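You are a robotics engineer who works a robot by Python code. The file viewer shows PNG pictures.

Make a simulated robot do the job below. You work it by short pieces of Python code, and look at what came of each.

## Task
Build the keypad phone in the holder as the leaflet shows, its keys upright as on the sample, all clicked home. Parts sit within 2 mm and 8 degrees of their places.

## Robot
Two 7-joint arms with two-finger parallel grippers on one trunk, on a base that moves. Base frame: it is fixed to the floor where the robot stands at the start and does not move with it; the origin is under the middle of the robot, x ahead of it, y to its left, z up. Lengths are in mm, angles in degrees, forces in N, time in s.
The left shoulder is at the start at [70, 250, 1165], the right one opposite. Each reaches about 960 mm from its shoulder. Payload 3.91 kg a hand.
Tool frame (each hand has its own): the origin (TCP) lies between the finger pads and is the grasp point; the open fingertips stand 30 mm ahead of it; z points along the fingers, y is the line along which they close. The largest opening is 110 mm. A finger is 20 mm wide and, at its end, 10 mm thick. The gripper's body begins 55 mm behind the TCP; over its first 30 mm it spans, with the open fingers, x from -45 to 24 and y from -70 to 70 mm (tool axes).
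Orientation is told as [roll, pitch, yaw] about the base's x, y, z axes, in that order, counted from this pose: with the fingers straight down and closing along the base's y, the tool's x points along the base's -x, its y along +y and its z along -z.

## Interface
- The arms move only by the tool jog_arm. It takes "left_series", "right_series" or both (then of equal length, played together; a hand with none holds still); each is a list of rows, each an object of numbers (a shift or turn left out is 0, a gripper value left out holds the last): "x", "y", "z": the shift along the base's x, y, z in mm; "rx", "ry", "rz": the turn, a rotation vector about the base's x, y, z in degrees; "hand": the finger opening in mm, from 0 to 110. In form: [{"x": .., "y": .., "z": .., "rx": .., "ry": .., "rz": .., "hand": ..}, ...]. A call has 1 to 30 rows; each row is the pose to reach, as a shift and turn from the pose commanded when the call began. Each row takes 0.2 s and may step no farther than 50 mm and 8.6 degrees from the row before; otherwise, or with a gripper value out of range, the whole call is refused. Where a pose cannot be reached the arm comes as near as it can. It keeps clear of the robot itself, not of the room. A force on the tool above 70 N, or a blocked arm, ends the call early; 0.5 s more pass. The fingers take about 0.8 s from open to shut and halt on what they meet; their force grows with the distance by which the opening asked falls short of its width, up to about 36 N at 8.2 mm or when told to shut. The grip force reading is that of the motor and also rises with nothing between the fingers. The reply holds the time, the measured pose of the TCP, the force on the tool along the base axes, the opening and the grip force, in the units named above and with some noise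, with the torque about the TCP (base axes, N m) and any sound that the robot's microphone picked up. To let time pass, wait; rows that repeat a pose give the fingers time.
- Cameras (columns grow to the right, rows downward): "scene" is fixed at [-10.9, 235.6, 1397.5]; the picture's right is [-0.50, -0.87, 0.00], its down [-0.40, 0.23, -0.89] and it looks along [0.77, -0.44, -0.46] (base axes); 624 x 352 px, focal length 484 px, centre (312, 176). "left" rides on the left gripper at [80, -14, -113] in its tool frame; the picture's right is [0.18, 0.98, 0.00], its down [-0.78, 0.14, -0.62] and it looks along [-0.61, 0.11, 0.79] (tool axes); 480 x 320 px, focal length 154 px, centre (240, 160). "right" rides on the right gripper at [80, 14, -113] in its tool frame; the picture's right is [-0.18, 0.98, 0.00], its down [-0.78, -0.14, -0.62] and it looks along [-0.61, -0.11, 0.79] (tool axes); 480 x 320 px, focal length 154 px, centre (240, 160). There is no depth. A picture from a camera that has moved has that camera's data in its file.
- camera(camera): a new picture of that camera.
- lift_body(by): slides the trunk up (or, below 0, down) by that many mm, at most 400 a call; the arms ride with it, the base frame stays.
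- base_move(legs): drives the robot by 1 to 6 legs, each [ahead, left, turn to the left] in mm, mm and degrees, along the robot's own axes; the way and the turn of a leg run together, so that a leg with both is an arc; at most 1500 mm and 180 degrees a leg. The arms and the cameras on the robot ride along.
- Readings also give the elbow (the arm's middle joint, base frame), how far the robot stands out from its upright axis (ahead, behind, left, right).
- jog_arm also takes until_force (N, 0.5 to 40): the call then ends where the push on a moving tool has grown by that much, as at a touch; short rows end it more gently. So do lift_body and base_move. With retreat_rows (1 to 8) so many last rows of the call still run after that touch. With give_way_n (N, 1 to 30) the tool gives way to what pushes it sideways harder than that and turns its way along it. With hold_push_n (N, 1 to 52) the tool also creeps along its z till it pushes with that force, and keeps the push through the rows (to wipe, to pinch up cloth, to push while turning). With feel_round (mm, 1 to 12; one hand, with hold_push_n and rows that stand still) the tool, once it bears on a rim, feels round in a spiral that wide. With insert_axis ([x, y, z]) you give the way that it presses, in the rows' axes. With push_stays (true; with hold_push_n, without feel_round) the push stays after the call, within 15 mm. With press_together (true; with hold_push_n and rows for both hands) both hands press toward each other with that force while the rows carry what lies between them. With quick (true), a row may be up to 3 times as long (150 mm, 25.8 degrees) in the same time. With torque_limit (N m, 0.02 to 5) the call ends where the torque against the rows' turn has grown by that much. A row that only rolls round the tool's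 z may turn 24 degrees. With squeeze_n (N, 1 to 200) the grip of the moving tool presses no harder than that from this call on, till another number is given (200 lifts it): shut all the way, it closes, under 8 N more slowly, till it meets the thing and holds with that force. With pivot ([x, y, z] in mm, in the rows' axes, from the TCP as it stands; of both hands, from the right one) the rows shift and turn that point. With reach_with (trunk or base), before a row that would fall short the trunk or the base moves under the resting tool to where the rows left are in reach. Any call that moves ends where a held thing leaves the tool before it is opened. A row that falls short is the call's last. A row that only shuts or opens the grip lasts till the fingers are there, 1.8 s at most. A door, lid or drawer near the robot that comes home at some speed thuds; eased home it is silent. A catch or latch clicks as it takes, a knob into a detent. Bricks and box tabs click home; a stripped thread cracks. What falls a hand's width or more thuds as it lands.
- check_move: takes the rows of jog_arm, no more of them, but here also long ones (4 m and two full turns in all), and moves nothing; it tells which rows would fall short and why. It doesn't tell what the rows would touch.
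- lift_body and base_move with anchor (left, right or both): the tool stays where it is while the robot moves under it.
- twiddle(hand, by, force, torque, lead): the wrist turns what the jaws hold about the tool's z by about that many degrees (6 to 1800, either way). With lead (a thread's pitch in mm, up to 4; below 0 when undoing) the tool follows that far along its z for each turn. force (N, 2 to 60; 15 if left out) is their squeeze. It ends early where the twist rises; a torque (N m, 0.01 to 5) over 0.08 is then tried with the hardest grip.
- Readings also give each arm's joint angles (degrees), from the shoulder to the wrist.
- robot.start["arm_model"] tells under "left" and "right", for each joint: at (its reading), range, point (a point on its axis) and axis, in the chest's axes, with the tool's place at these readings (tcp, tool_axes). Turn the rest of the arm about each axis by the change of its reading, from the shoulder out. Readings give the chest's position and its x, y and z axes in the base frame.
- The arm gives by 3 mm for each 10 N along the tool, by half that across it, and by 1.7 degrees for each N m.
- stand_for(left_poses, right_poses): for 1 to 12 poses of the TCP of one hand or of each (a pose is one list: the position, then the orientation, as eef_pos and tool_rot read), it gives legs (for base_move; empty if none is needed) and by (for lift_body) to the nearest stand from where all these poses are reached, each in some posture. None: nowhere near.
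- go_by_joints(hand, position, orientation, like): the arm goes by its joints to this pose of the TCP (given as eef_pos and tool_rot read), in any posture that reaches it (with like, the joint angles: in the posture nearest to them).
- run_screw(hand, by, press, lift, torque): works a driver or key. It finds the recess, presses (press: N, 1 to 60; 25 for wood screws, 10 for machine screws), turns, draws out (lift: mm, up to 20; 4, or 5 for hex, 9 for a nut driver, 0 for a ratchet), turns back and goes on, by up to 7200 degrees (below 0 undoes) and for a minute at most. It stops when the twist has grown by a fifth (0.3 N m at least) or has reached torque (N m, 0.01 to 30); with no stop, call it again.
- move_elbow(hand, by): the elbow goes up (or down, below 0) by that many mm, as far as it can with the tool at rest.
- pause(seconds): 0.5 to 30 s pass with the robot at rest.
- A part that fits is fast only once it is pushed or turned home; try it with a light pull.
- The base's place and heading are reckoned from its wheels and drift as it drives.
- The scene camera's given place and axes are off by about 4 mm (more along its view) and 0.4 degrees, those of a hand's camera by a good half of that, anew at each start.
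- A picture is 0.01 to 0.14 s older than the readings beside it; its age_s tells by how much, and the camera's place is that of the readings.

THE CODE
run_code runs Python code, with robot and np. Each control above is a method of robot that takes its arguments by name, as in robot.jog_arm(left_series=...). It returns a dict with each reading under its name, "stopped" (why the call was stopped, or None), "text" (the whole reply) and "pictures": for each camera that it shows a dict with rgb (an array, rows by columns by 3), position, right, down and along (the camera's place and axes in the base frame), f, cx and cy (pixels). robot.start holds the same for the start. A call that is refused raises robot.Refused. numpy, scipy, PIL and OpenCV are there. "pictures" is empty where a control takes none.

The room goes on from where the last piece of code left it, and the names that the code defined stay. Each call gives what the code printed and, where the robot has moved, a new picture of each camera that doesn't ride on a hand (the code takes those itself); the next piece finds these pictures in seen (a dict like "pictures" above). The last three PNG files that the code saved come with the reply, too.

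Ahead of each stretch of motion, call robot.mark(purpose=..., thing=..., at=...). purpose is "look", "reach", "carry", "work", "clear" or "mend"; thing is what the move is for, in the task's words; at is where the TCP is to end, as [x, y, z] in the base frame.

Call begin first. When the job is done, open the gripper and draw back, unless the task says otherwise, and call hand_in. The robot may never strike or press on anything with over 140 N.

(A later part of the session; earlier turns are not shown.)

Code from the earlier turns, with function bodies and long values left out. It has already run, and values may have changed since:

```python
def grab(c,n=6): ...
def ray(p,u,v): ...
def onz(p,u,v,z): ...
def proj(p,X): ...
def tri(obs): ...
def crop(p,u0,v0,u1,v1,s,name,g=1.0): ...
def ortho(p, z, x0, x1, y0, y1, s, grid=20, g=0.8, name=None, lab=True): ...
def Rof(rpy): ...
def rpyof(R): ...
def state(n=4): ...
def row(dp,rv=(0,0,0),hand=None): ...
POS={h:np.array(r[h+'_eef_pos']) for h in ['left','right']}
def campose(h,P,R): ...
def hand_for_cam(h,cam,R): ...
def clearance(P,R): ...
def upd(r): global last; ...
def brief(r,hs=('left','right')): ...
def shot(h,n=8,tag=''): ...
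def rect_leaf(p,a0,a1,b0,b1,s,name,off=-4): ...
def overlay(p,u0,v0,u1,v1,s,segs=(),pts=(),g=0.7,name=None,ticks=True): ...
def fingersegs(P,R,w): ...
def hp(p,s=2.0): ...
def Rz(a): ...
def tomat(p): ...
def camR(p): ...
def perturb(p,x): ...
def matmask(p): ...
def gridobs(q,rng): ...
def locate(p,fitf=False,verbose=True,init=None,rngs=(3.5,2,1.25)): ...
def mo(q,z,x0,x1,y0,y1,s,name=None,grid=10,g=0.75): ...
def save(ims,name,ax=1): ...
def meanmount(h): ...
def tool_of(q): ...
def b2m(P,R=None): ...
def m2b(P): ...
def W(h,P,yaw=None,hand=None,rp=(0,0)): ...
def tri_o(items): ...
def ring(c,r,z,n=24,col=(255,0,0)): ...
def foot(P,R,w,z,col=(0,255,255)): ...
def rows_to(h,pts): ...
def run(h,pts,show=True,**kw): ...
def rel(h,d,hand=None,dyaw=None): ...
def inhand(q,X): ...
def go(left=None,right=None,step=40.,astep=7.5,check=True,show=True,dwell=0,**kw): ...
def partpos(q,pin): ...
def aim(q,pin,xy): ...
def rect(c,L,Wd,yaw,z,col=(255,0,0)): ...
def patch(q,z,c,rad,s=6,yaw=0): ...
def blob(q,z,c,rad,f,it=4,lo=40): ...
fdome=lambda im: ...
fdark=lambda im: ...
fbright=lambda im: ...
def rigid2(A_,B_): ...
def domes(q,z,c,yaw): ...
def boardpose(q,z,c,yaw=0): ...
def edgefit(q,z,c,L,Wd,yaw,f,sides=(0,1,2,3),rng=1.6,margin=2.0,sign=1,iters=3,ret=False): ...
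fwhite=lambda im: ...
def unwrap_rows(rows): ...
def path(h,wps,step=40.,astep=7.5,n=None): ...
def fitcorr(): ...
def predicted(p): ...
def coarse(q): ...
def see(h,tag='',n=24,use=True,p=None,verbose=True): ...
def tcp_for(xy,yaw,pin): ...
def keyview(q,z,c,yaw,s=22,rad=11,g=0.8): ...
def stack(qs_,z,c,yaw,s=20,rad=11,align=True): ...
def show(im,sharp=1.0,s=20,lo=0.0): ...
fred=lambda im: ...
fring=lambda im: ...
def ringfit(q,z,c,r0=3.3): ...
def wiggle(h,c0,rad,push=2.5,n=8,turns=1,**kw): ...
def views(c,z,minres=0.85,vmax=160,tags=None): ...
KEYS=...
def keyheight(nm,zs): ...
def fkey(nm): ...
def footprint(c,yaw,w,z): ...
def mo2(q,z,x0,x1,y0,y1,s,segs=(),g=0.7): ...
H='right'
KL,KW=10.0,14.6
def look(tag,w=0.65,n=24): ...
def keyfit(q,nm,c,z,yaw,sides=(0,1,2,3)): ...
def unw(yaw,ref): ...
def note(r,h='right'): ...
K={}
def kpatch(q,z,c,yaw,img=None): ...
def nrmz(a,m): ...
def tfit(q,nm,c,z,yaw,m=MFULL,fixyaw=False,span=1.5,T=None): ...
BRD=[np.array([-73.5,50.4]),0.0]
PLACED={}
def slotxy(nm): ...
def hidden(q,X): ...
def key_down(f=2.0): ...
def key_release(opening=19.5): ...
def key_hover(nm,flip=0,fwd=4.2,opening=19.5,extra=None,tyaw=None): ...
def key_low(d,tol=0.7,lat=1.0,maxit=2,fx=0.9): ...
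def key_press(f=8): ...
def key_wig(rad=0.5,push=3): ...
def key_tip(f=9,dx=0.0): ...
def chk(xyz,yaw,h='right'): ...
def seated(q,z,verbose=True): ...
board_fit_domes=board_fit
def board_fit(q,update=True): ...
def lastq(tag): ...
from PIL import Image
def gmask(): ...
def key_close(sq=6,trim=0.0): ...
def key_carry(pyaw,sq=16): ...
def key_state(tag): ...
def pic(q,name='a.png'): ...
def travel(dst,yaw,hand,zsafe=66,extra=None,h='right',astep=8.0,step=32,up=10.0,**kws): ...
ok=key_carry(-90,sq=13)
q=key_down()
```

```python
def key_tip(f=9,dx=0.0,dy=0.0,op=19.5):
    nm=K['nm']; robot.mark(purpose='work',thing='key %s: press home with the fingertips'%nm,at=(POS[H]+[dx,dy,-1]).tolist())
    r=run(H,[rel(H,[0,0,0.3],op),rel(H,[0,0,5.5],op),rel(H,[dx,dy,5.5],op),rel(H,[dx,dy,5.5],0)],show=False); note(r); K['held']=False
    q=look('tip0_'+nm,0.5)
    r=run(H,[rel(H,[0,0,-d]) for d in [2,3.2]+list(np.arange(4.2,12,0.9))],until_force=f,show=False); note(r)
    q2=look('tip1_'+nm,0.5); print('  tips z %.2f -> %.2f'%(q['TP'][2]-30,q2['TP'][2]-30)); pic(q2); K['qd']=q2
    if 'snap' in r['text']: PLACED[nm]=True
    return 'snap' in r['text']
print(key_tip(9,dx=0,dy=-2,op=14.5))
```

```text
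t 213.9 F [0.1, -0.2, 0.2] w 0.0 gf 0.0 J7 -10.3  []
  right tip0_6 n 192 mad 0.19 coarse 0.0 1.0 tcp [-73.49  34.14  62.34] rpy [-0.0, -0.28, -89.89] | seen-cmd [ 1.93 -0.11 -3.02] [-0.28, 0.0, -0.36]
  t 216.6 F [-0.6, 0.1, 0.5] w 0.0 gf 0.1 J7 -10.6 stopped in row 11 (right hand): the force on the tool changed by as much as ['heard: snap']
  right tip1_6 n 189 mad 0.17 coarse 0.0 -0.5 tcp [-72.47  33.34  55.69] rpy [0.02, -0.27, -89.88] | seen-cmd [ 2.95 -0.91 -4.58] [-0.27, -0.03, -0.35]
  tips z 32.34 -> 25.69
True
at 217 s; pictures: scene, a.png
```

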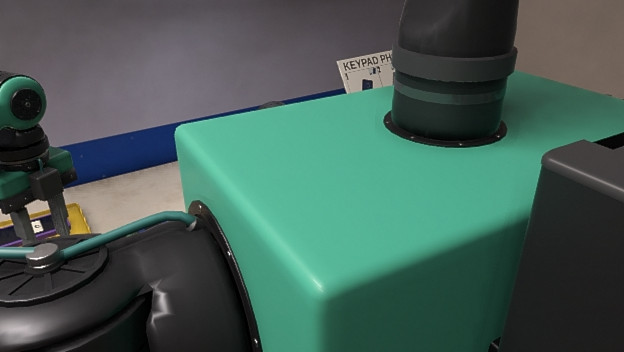

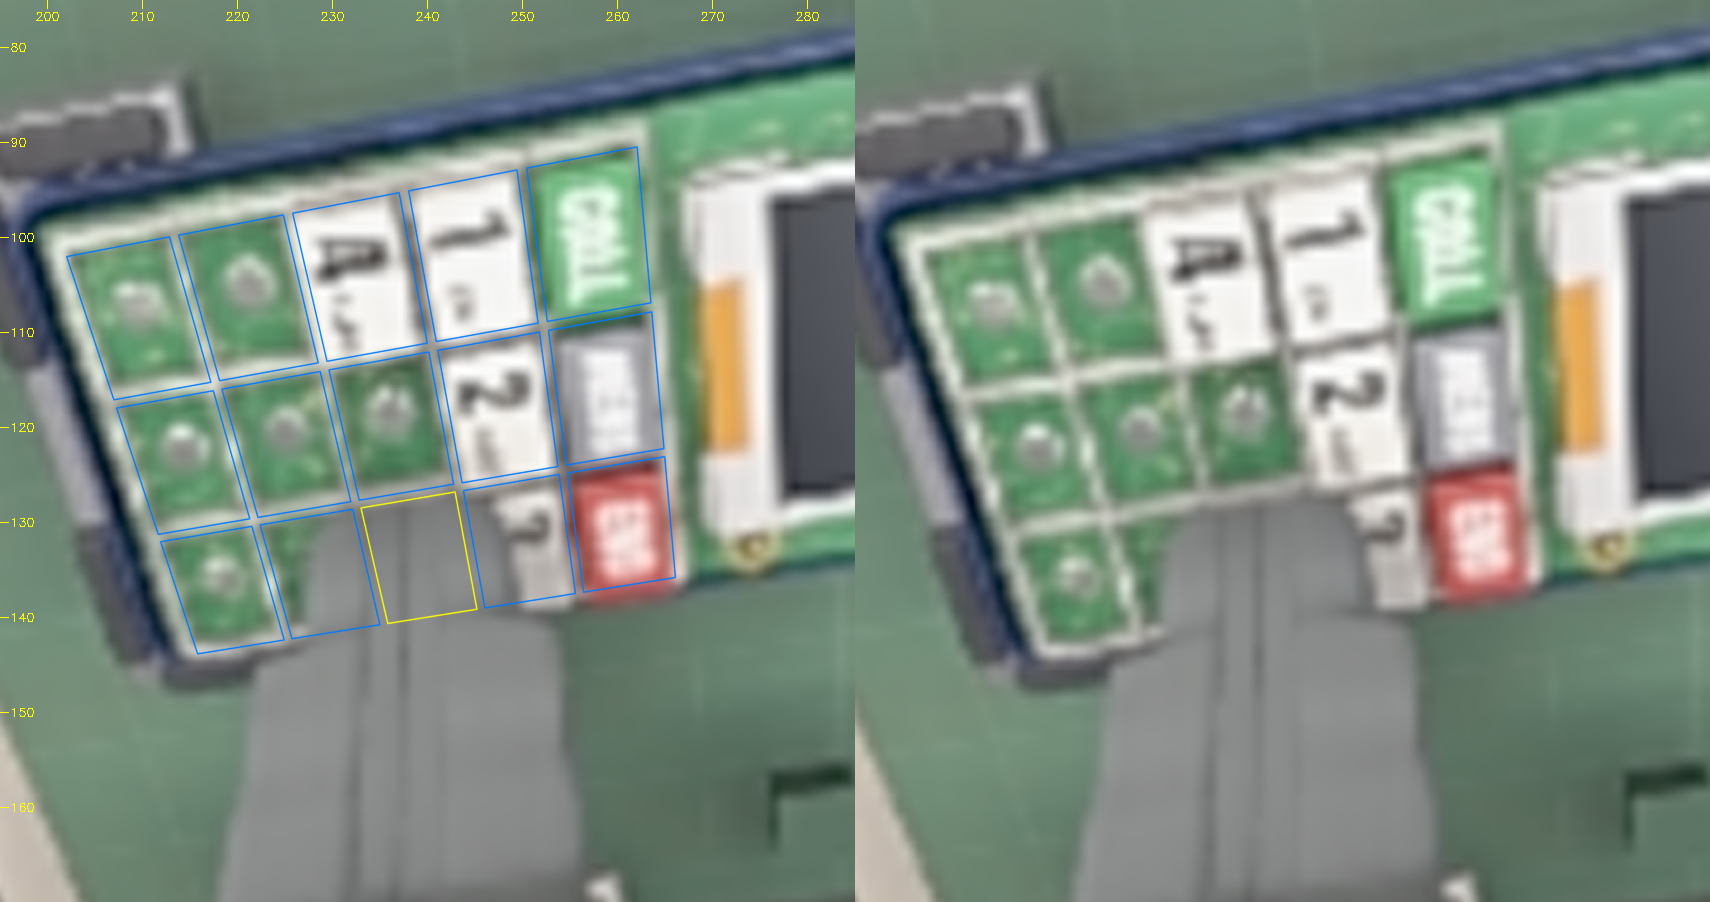

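```python
c=slotxy('4'); robot.mark(purpose='mend',thing='key 4: press home again',at=m2b([*c,55.6]).tolist())
r=run(H,[rel(H,[0,0,7]),rel(H,[0,10,10]),W(H,[c[0],c[1]-8,65]),W(H,[c[0],c[1],61.5]),W(H,[c[0],c[1],61.5])],show=False);note(r)
q=look('tip0_4',0.5)
r=run(H,[rel(H,[0,0,-d]) for d in [2,3.2]+list(np.arange(4.2,12,0.9))],until_force=9,show=False); note(r)
q=look('tip1_4',0.5); K['nm']='4'; pic(q)
if 'snap' in r['text']: PLACED['4']=True
```

```text
t 217.7 F [0.0, -0.8, 0.2] w 0.0 gf 0.1 J7 -8.0  []
  right tip0_4 n 209 mad 0.12 coarse 1.75 0.0 tcp [-72.65  65.82  60.51] rpy [-0.0, -0.28, -89.87] | seen-cmd [ 2.99 -0.62 -5.17] [-0.28, 0.0, -0.34]
  t 220.2 F [-0.3, 0.1, -0.4] w 0.0 gf 0.0 J7 -8.0 stopped in row 10 (right hand): the force on the tool changed by as much as ['heard: snap']
  right tip1_4 n 208 mad 0.17 coarse 1.0 -0.25 tcp [-72.89  66.24  55.86] rpy [-0.03, -0.27, -89.89] | seen-cmd [ 2.76 -0.2  -3.7 ] [-0.27, 0.03, -0.36]
at 220 s; pictures: scene, a.png
```

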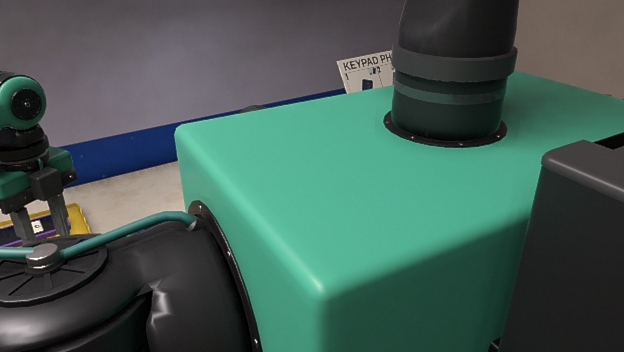

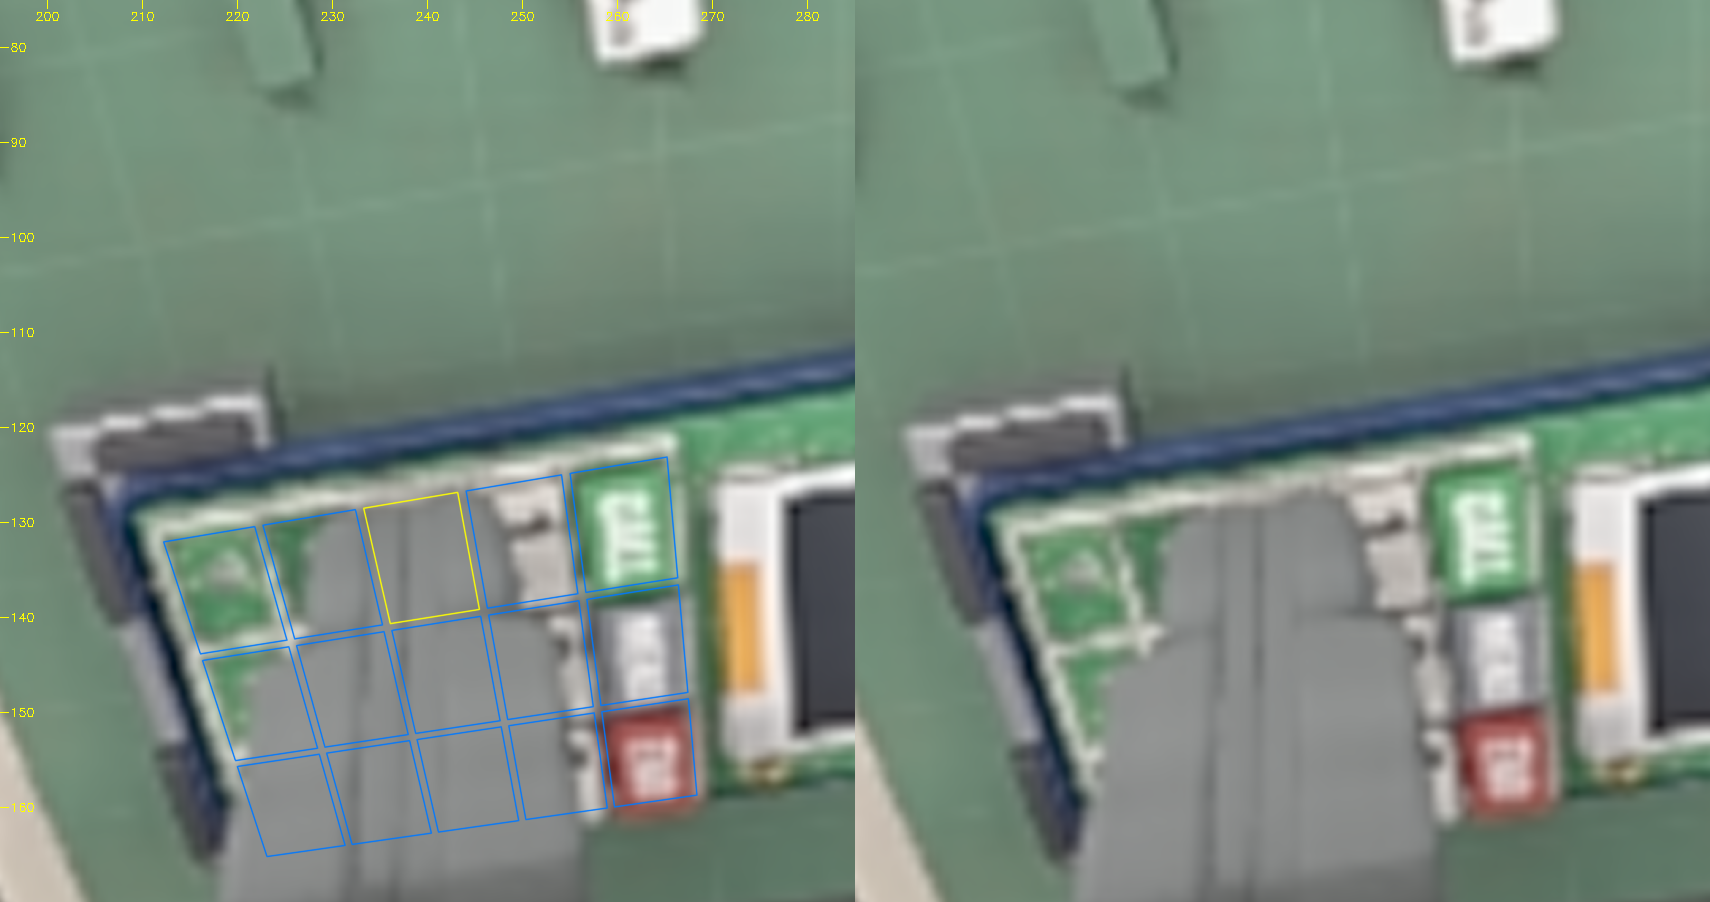

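```python
def fp(nm,tyaw,fwd,op,col):
    c,z,yaw=KEYS[nm]; t=tcp_for(c,tyaw,(-fwd,-0.25))
    return [(a,b,col) for a,b,_ in footprint(t,tyaw,op,7)]
ims=[]
for nm in ['5','7','9','8','*','#','0']:
    c,z,yaw=KEYS[nm]; vs=views(c,z); 
    vs=[v for v in vs if not any(hidden(v,[c[0]+a,c[1]+b,6]) for a in(-18,0,18) for b in(-18,0,18))] or vs
    q=vs[0]; print(nm,c,yaw,q['tag'],q['position'].round(0))
    segs=rect(c,KL,KW,yaw,6,(255,0,255))+fp(nm,yaw,4.3 if nm in '79*#' else 0,19.5,(0,255,255))+fp(nm,yaw-90,0,15,(255,255,0))
    ims.append(mo2(q,7,round(c[0])-32,round(c[0])+32,round(c[1])-32,round(c[1])+32,7,segs))
ims.append(np.zeros_like(ims[0]))
Image.fromarray(np.vstack([np.hstack(ims[:4]),np.hstack(ims[4:])])).save('c.png')
```

```text
5 [ 68.735 -18.04 ] 53.754999999999995 disp_press [ 63.  66. 168.]
7 [-120.66   -56.415] 47.849999999999994 board_low [-148.  -85.  153.]
9 [-60.095 -42.275] 5.984999999999999 low_6 [-16. 108. 150.]
8 [ 37.57 -81.81] 124.56 low_4 [ 26. -69. 149.]
* [128.37 157.14] -19.64 spk_down2 [-23. 133. 163.]
# [-41.835 120.265] 1.02 low_6 [-16. 108. 150.]
0 [130.64 102.5 ] -123.445 grip_CALL [-34.  81. 151.]
at 220 s; pictures: c.png
```

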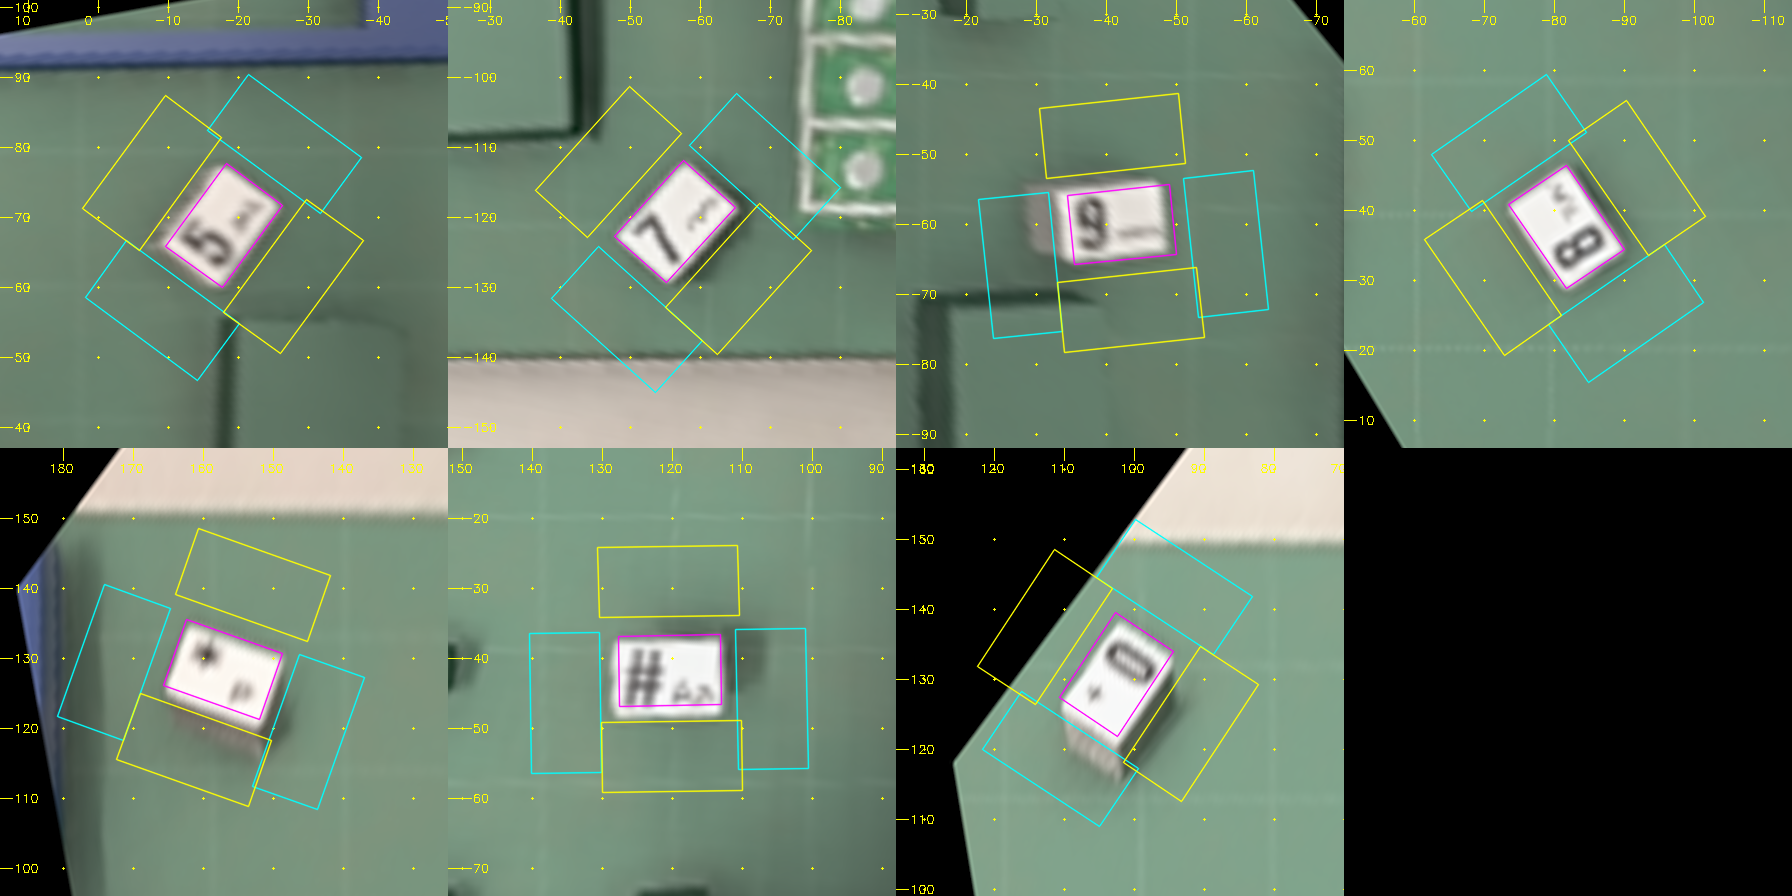

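```python
q=key_hover('5',flip=-180,fwd=2.0,opening=18.5)
t=tcp_for(K['c'],K['tyaw'],(-K['fwd'],-0.25))
segs=footprint(t,K['tyaw'],q['w'],7)+rect(K['c'],KL,KW,K['yaw'],6,(255,0,255))
Image.fromarray(mo2(q,7,35,105,-55,15,10,segs)).save('c.png')
```

```text
t 222.4 F [-0.2, 0.2, 0.4] w 18.1 gf 0.1 J7 2.5  []
  right hover_5 n 199 mad 0.14 coarse 1.25 -0.25 tcp [ 68.61 -18.42  42.97] rpy [0.12, -0.23, -126.04] | seen-cmd [ 1.28 -2.23 -4.22] [-0.26, 0.03, 0.0]
  key: template (array([ 68.75, -18.04]), 54.2, 0.94) edges (array([ 68.71, -18.12]), np.float64(55.63), {0: np.float64(0.34), 1: np.float64(-0.08), 2: np.float64(-0.17), 3: np.float64(-0.01)}) was [ 68.74 -18.04] 53.8
at 222 s; pictures: scene, b.png, c.png
```

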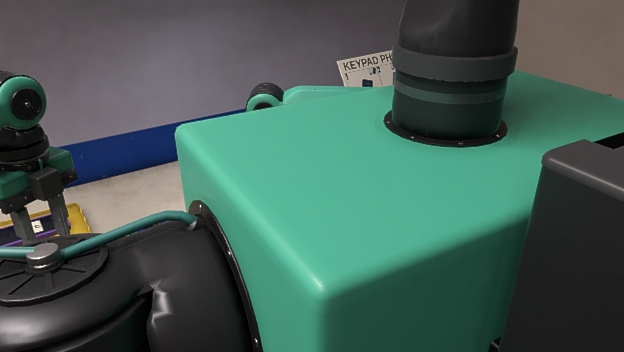

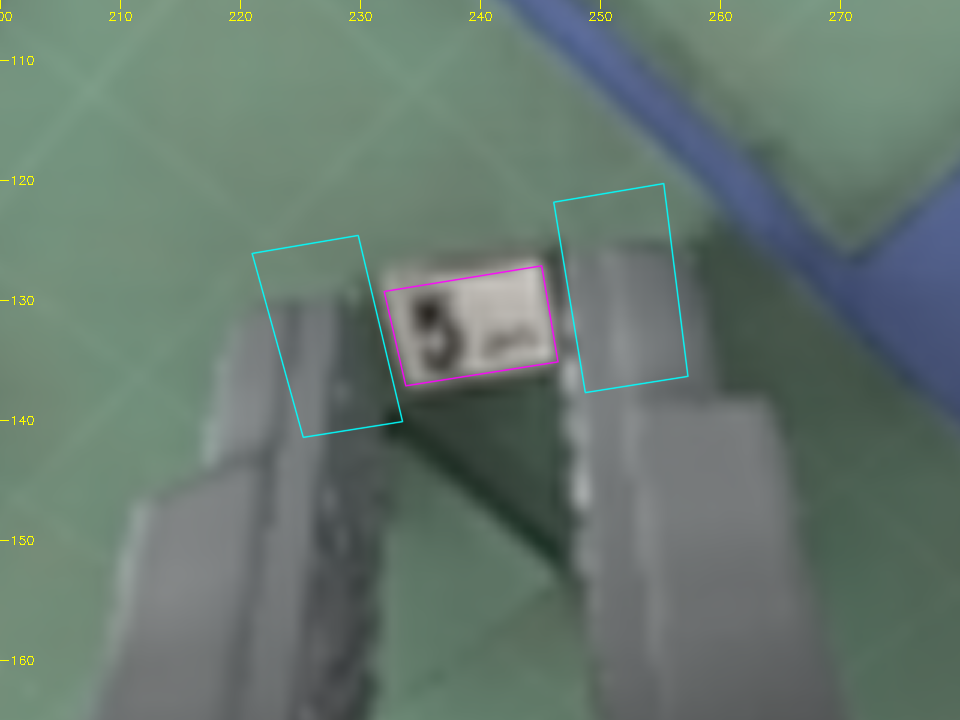

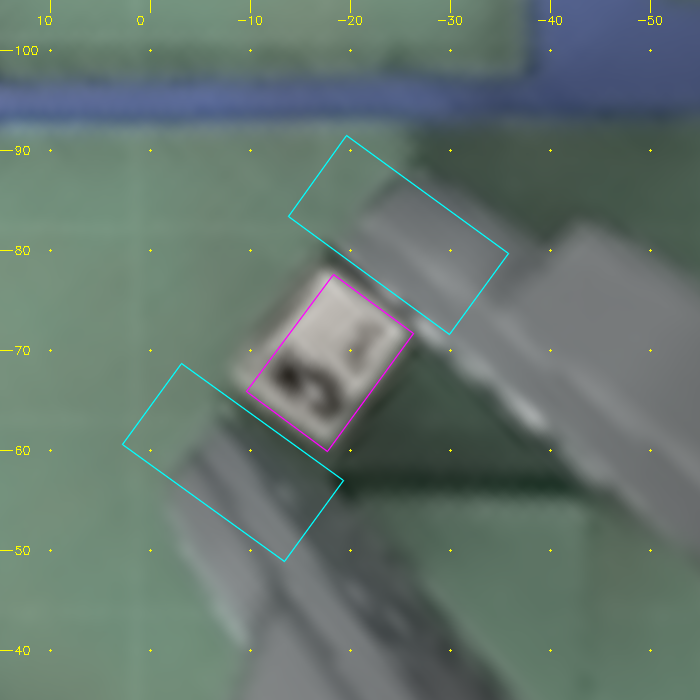

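```python
K['yaw']=54.2;K['tyaw']=-125.7
ok=key_low(1.7,tol=0.45,fx=1.5,lat=0.9)
print(ok)
if ok: key_close(6)
```

```text
t 223.5 F [0.0, 0.1, 0.4] w 18.1 gf 0.1 J7 2.3  []
  right low_5 n 194 mad 0.14 coarse 1.75 -0.75 tcp [ 70.65 -14.95  35.02] rpy [0.1, -0.33, -126.0] | seen-cmd [ 2.12 -0.25 -3.5 ] [-0.33, 0.11, -0.3]
  err [-0.54 -1.61 -0.72] tool [-1.62  0.5   0.73]
  t 224.0 F [0.6, 0.0, -0.2] w 18.1 gf 0.0 J7 2.3  []
  right low_5 n 193 mad 0.12 coarse 1.0 -0.25 tcp [ 69.92 -15.94  34.42] rpy [0.12, -0.28, -126.01] | seen-cmd [ 1.78 -0.11 -3.59] [-0.3, 0.06, -0.31]
  err [ 0.18 -0.62 -0.12] tool [-0.39  0.51  0.13]
True
  t 225.4 F [0.5, 0.3, 0.2] w 14.2 gf 7.2 J7 2.3  []
  right grip_5 n 190 mad 0.13 coarse 1.75 -0.25 tcp [ 69.82 -15.82  34.68] rpy [0.02, -0.47, -126.02] | seen-cmd [ 1.67  0.   -3.33] [-0.39, 0.26, -0.32]
  in hand: before [-2.19  0.42 28.7 ] seen [-2.43 -0.43 28.7 ] skew 0.4 ncc 0.92 grip depth 1.30
at 225 s; pictures: scene, a.png
```

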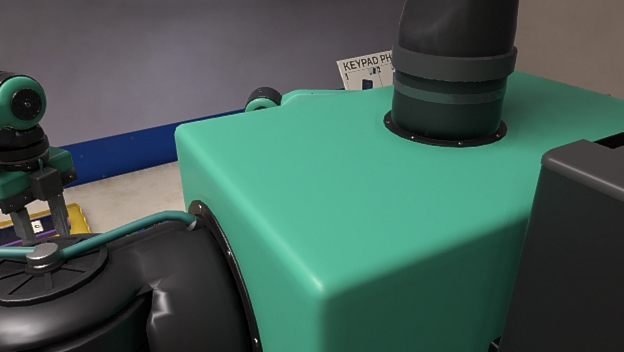

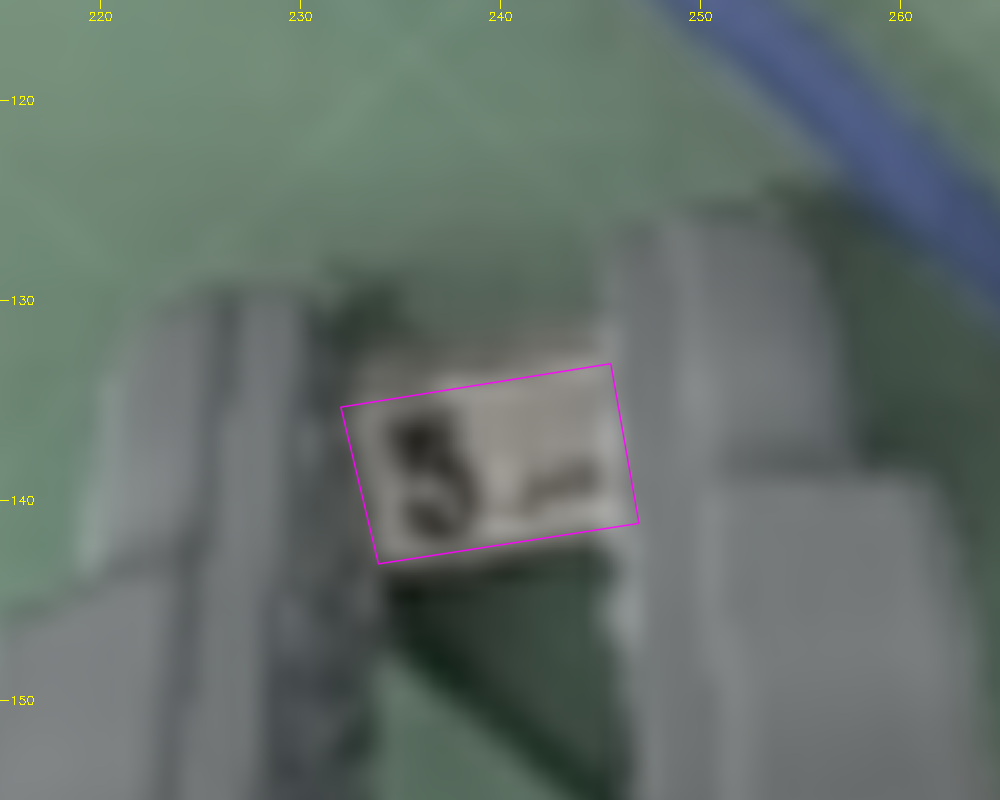

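```python
ok=key_carry(-180,sq=13)
print(ok)
if ok: key_down()
```

```text
t 228.0 F [0.4, -0.3, 0.2] w 14.0 gf 13.5 J7 79.5  []
  right over_5 n 256 mad 0.15 coarse -0.25 0.25 tcp [-68.86  50.52  63.48] rpy [0.08, -0.63, 179.96] | seen-cmd [ 3.42  1.19 -4.31] [-0.08, 0.63, -0.04]
  board from 3 keys [-73.01  50.53] spread [0.08 0.1 ]
  key [-71.6   50.92  34.81] in hand now [-2.45 -0.36 28.7 ] skew 0.0 ncc 0.9 pocket [-73.01  50.53]
True
  t 230.4 F [0.2, 0.7, 0.2] w 14.0 gf 13.5 J7 79.5 stopped in row 9 (right hand): the force on the tool changed by as much as  []
  right down_5 n 245 mad 0.13 coarse 1.5 -0.75 tcp [-71.16  49.87  56.16] rpy [0.19, -0.55, -179.99] | seen-cmd [ 2.18  0.53 -4.8 ] [-0.19, 0.55, -0.46]
  board from 3 keys [-73.07  49.67] spread [0.03 0.13]
  key above seat 1.89 to go [ 0.81 -0.41] in hand now [-1.85 -0.52 28.69] skew 0.8 ncc 0.92 tips z 26.16
at 230 s; pictures: scene, a.png
```

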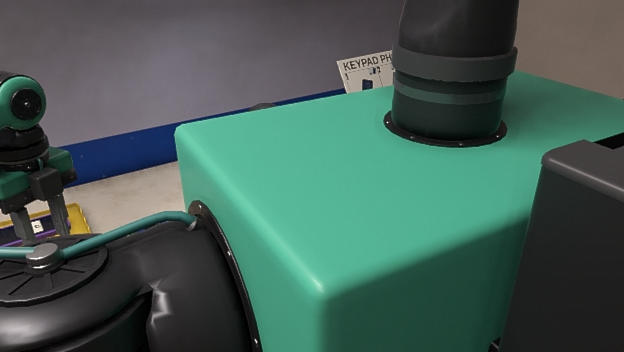

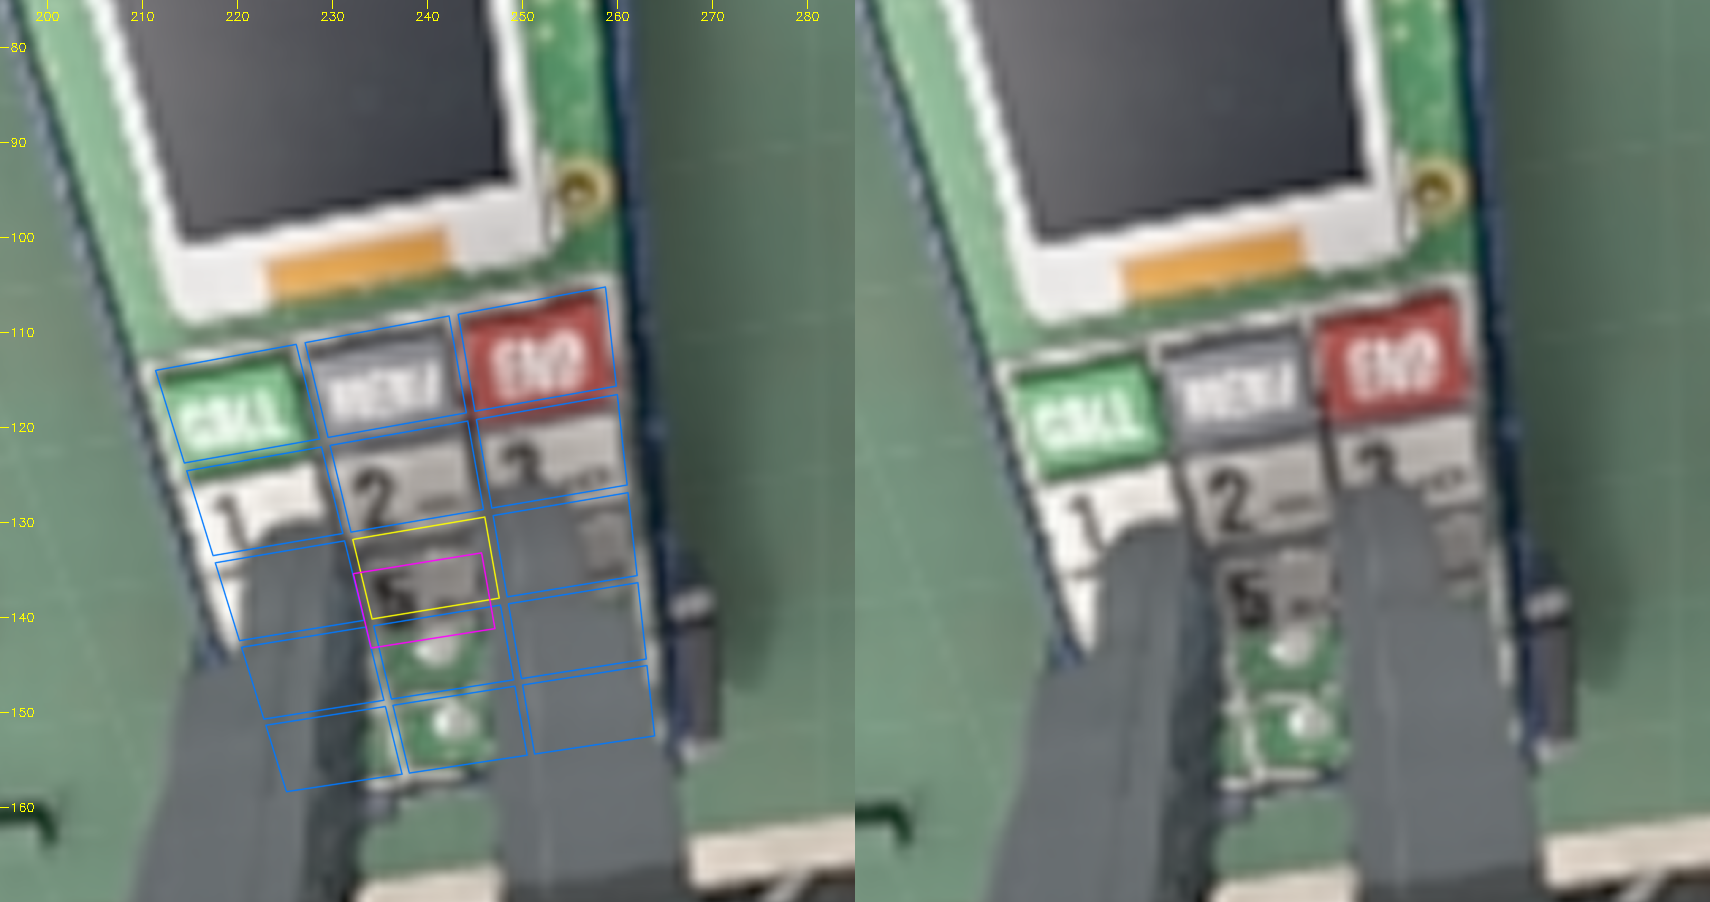

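```python
def key_tip(f=9,dx=0.0,dy=0.0,op=19.5):
    nm=K['nm']; robot.mark(purpose='work',thing='key %s: press home with the fingertips'%nm,at=(POS[H]+[dx,dy,-1]).tolist())
    r=run(H,[rel(H,[0,0,0.3],op),rel(H,[0,0,5.5],op),rel(H,[dx,dy,5.5],op)],show=False); note(r); K['held']=False
    q=look('free_'+nm,0.5); board_fit(q); c=slotxy(nm); ft=tfit(q,nm,c,26.4,BRD[1],m=gmask()); print('  free key off pocket',(ft[0]-c).round(2),'yaw',ft[1],'ncc',ft[2])
    if np.abs(ft[0]-c).max()>0.75 or abs(ft[1])>5 or ft[2]<0.8: pic(q); print('  NOT PRESSED'); return False
    return key_tip2(f)
def key_tip2(f=9):
    nm=K['nm']
    r=run(H,[rel(H,[0,0,0],0)],show=False); note(r)
    r=run(H,[rel(H,[0,0,-d]) for d in [2,3.2]+list(np.arange(4.2,12,0.9))],until_force=f,show=False); note(r)
    q2=look('tip1_'+nm,0.5); print('  tips z %.2f'%(q2['TP'][2]-30)); pic(q2); K['qd']=q2
    if 'snap' in r['text']: PLACED[nm]=True
    return 'snap' in r['text']
print(key_tip(9,dx=-1.5))
```

```text
t 231.5 F [-0.1, 0.2, -0.9] w 19.8 gf 0.1 J7 79.2  []
  right free_5 n 249 mad 0.15 coarse 0.5 -0.5 tcp [-72.26  48.83  61.42] rpy [0.2, -0.52, -179.48] | seen-cmd [ 2.58 -0.52 -5.04] [-0.2, 0.52, 0.05]
  board from 4 keys [-73.19  49.71] spread [0.07 0.08]
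  free key off pocket [-0.43  0.52] yaw -0.5 ncc 0.93
  t 232.9 F [0.0, -0.4, -0.5] w 0.0 gf 8.9 J7 79.4  []
  t 235.7 F [0.1, 0.4, -0.5] w 0.0 gf 9.6 J7 79.1 stopped in row 11 (right hand): the force on the tool changed by as much as ['heard: snap']
  right tip1_5 n 258 mad 0.15 coarse 1.25 0.5 tcp [-71.52  48.39  56.  ] rpy [0.26, -0.34, -179.49] | seen-cmd [ 3.33 -0.95 -3.76] [-0.27, 0.34, 0.04]
  tips z 26.00
True
at 236 s; pictures: scene, a.png
```

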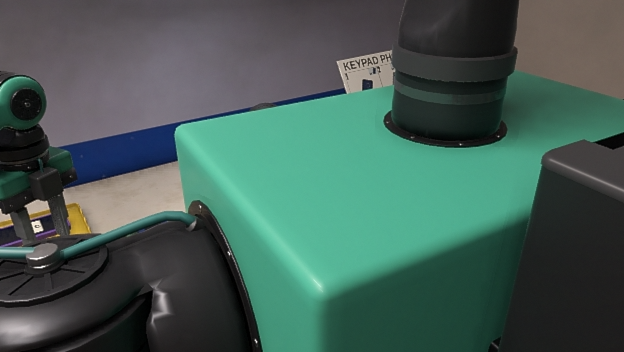

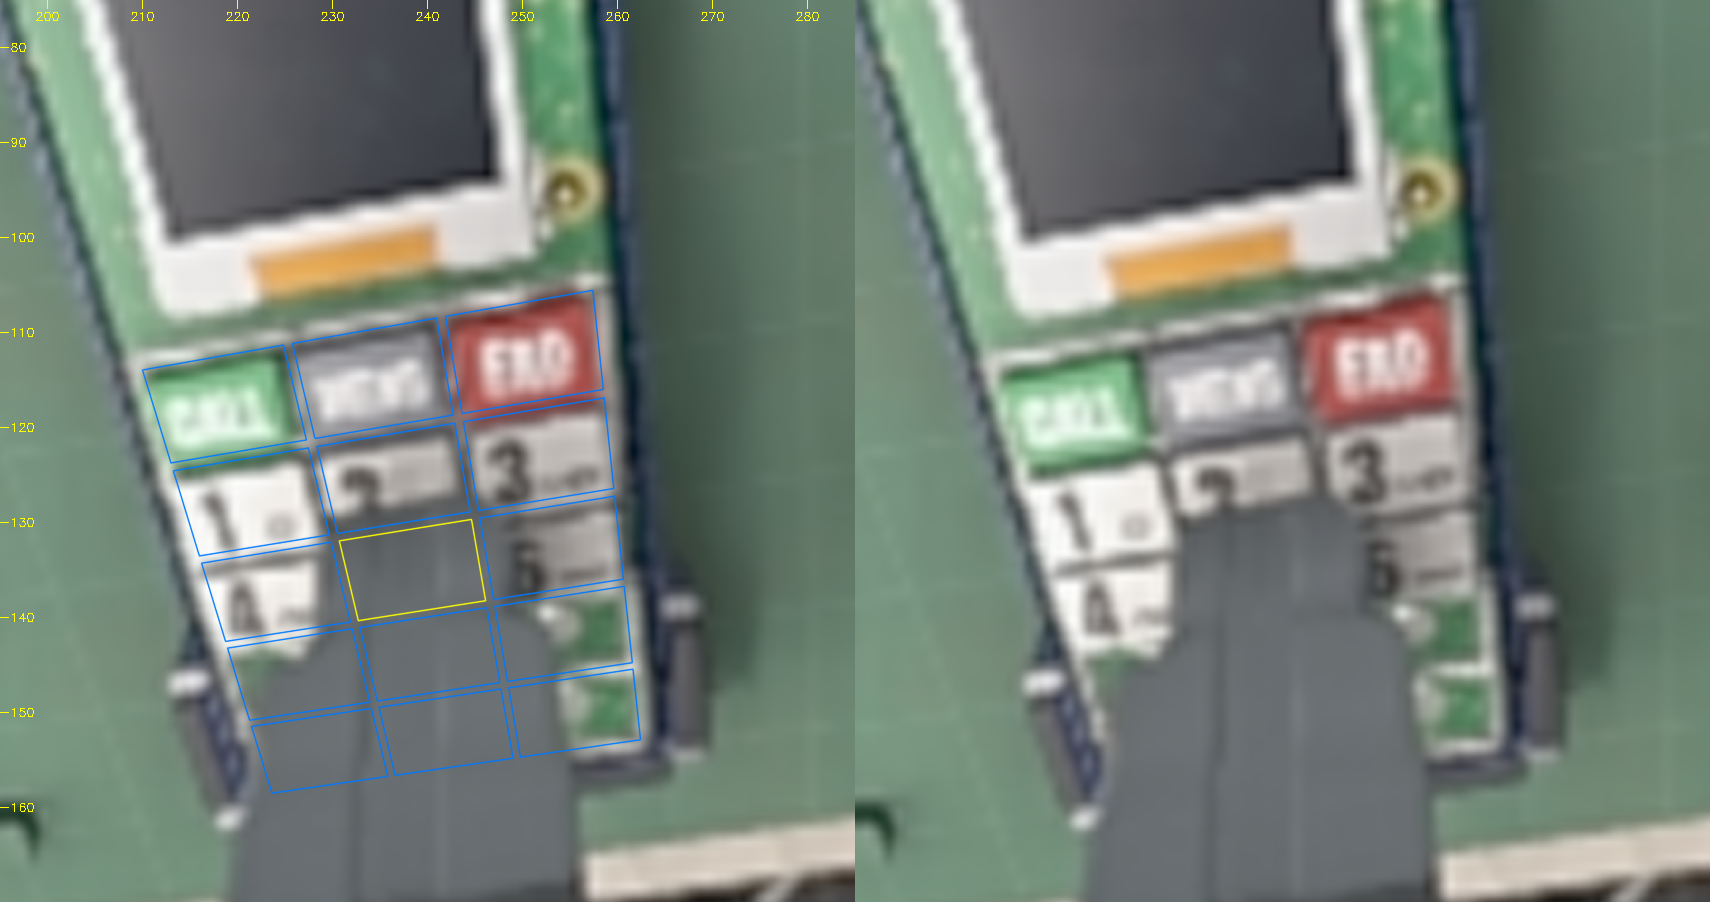

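```python
q=key_hover('7',flip=-180,fwd=-4.4,opening=19)
t=tcp_for(K['c'],K['tyaw'],(-K['fwd'],-0.25))
segs=footprint(t,K['tyaw'],q['w'],7)+rect(K['c'],KL,KW,K['yaw'],6,(255,0,255))
Image.fromarray(np.hstack([mo2(k,7,-155,-85,-100,-25,10,segs) for k in (q,lastq('pop1'))])).save('c.png')
```

```text
t 238.2 F [0.3, 0.2, -0.6] w 18.7 gf 0.0 J7 27.3  []
  right hover_7 n 108 mad 0.13 coarse 0.25 1.0 tcp [-124.22  -60.82   44.45] rpy [0.24, -0.6, -132.13] | seen-cmd [ 2.16 -1.39 -2.8 ] [-0.61, 0.22, -0.18]
  key: template (array([-120.75,  -56.43]), 46.8, 0.96) edges (array([-120.7,  -56.4]), np.float64(47.67), {0: np.float64(0.24), 1: np.float64(0.14), 2: np.float64(-0.23), 3: np.float64(-0.06)}) was [-120.66  -56.42] 47.8
at 238 s; pictures: scene, b.png, c.png
```

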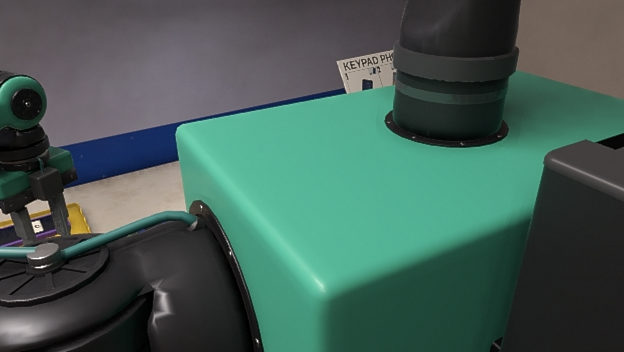

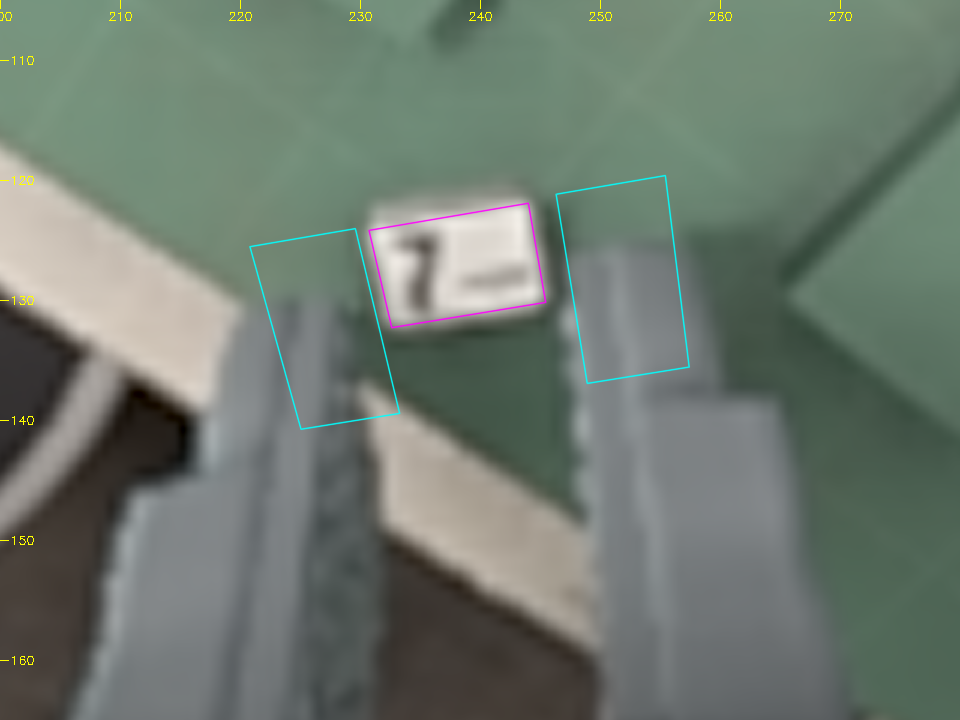

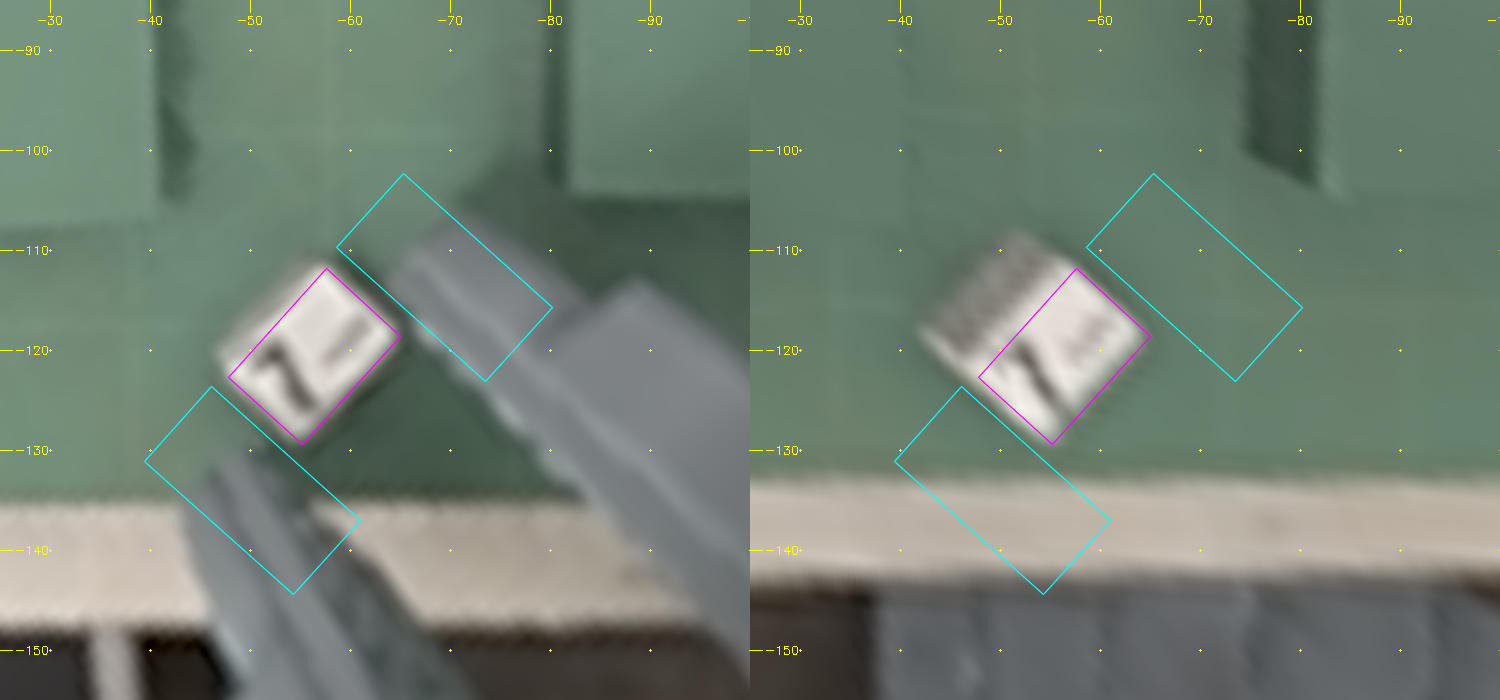

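```python
K['c']=np.array([-120.7,-56.42]);K['yaw']=47.5;K['tyaw']=-132.3
ok=key_low(2.6,tol=0.7)
print(ok)
if ok: key_close(6,trim=0.4)
```

```text
t 239.2 F [-1.1, -0.4, -0.1] w 18.7 gf 0.1 J7 27.5  []
  right low_7 n 108 mad 0.15 coarse 0.5 -0.5 tcp [-123.35  -59.57   32.24] rpy [0.2, -0.66, -132.67] | seen-cmd [ 2.45 -0.92 -4.26] [-0.62, 0.3, -0.37]
  err [-0.12 -0.28  1.16] tool [-0.3   0.1  -1.16]
  t 239.7 F [0.5, -0.4, 0.4] w 18.7 gf 0.1 J7 27.6  []
  right low_7 n 108 mad 0.15 coarse 1.0 -0.25 tcp [-123.28  -58.84   33.55] rpy [0.18, -0.65, -132.67] | seen-cmd [ 2.61 -0.   -3.76] [-0.6, 0.3, -0.36]
  err [-0.2  -1.   -0.15] tool [-0.87  0.53  0.16]
True
  t 240.5 F [-0.6, -0.2, 0.0] w 14.2 gf 5.2 J7 27.4  []
  right grip_7 n 103 mad 0.13 coarse 2.0 -0.25 tcp [-123.5   -60.23   32.75] rpy [0.15, -0.74, -132.66] | seen-cmd [ 2.46 -0.99 -4.55] [-0.65, 0.39, -0.36]
  in hand: before [ 5.05 -0.59 26.69] seen [ 4.47 -0.28 26.7 ] skew -0.5 ncc 0.93 grip depth 3.30
at 241 s; pictures: scene, a.png
```

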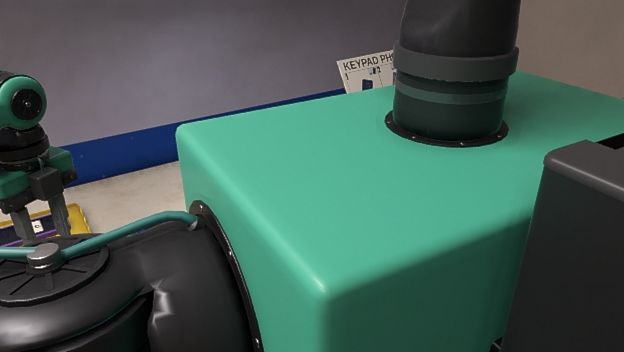

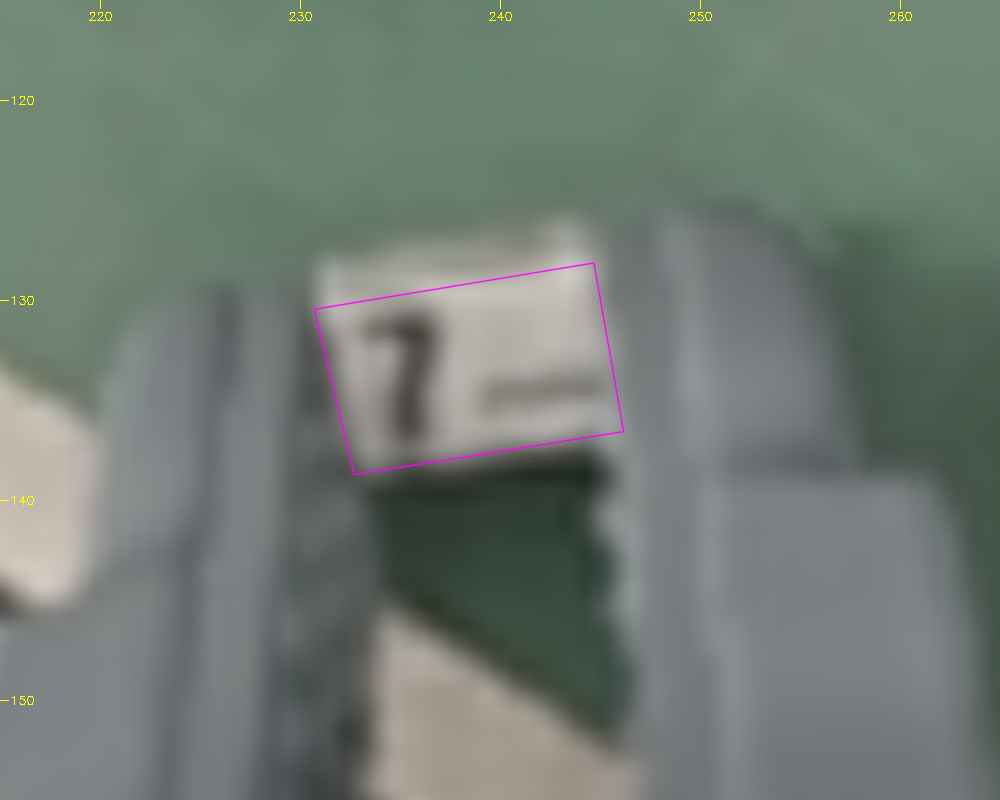

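```python
ok=key_carry(-180)
print(ok)
if ok: key_down()
```

```text
t 242.8 F [-0.1, 0.1, 0.4] w 13.9 gf 14.2 J7 84.1  []
  right over_7 n 220 mad 0.16 coarse 0.75 -1.25 tcp [-91.79  65.64  62.63] rpy [-0.07, -0.25, 179.69] | seen-cmd [ 0.21 -0.77 -3.84] [0.07, 0.25, -0.31]
  board from 9 keys [-72.97  49.73] spread [0.13 0.16]
  key [-87.44  65.93  35.92] in hand now [ 4.36 -0.25 26.7 ] skew 0.1 ncc 0.92 pocket [-84.81  66.03]
True
  t 244.2 F [1.5, -0.4, 0.5] w 13.9 gf 13.8 J7 82.9 stopped in row 5 (right hand): the force on the tool changed by as much as  []
  right down_7 n 225 mad 0.15 coarse 1.25 -1.5 tcp [-88.8   65.46  55.96] rpy [0.37, -0.59, -179.74] | seen-cmd [ 0.98 -1.01 -4.6 ] [-0.38, 0.59, -0.21]
  board from 9 keys [-73.4   49.97] spread [0.13 0.15]
  key above seat 3.62 to go [-0.58  0.66] in hand now [ 4.59 -0.22 26.7 ] skew 0.2 ncc 0.89 tips z 25.96
at 244 s; pictures: scene, a.png
```

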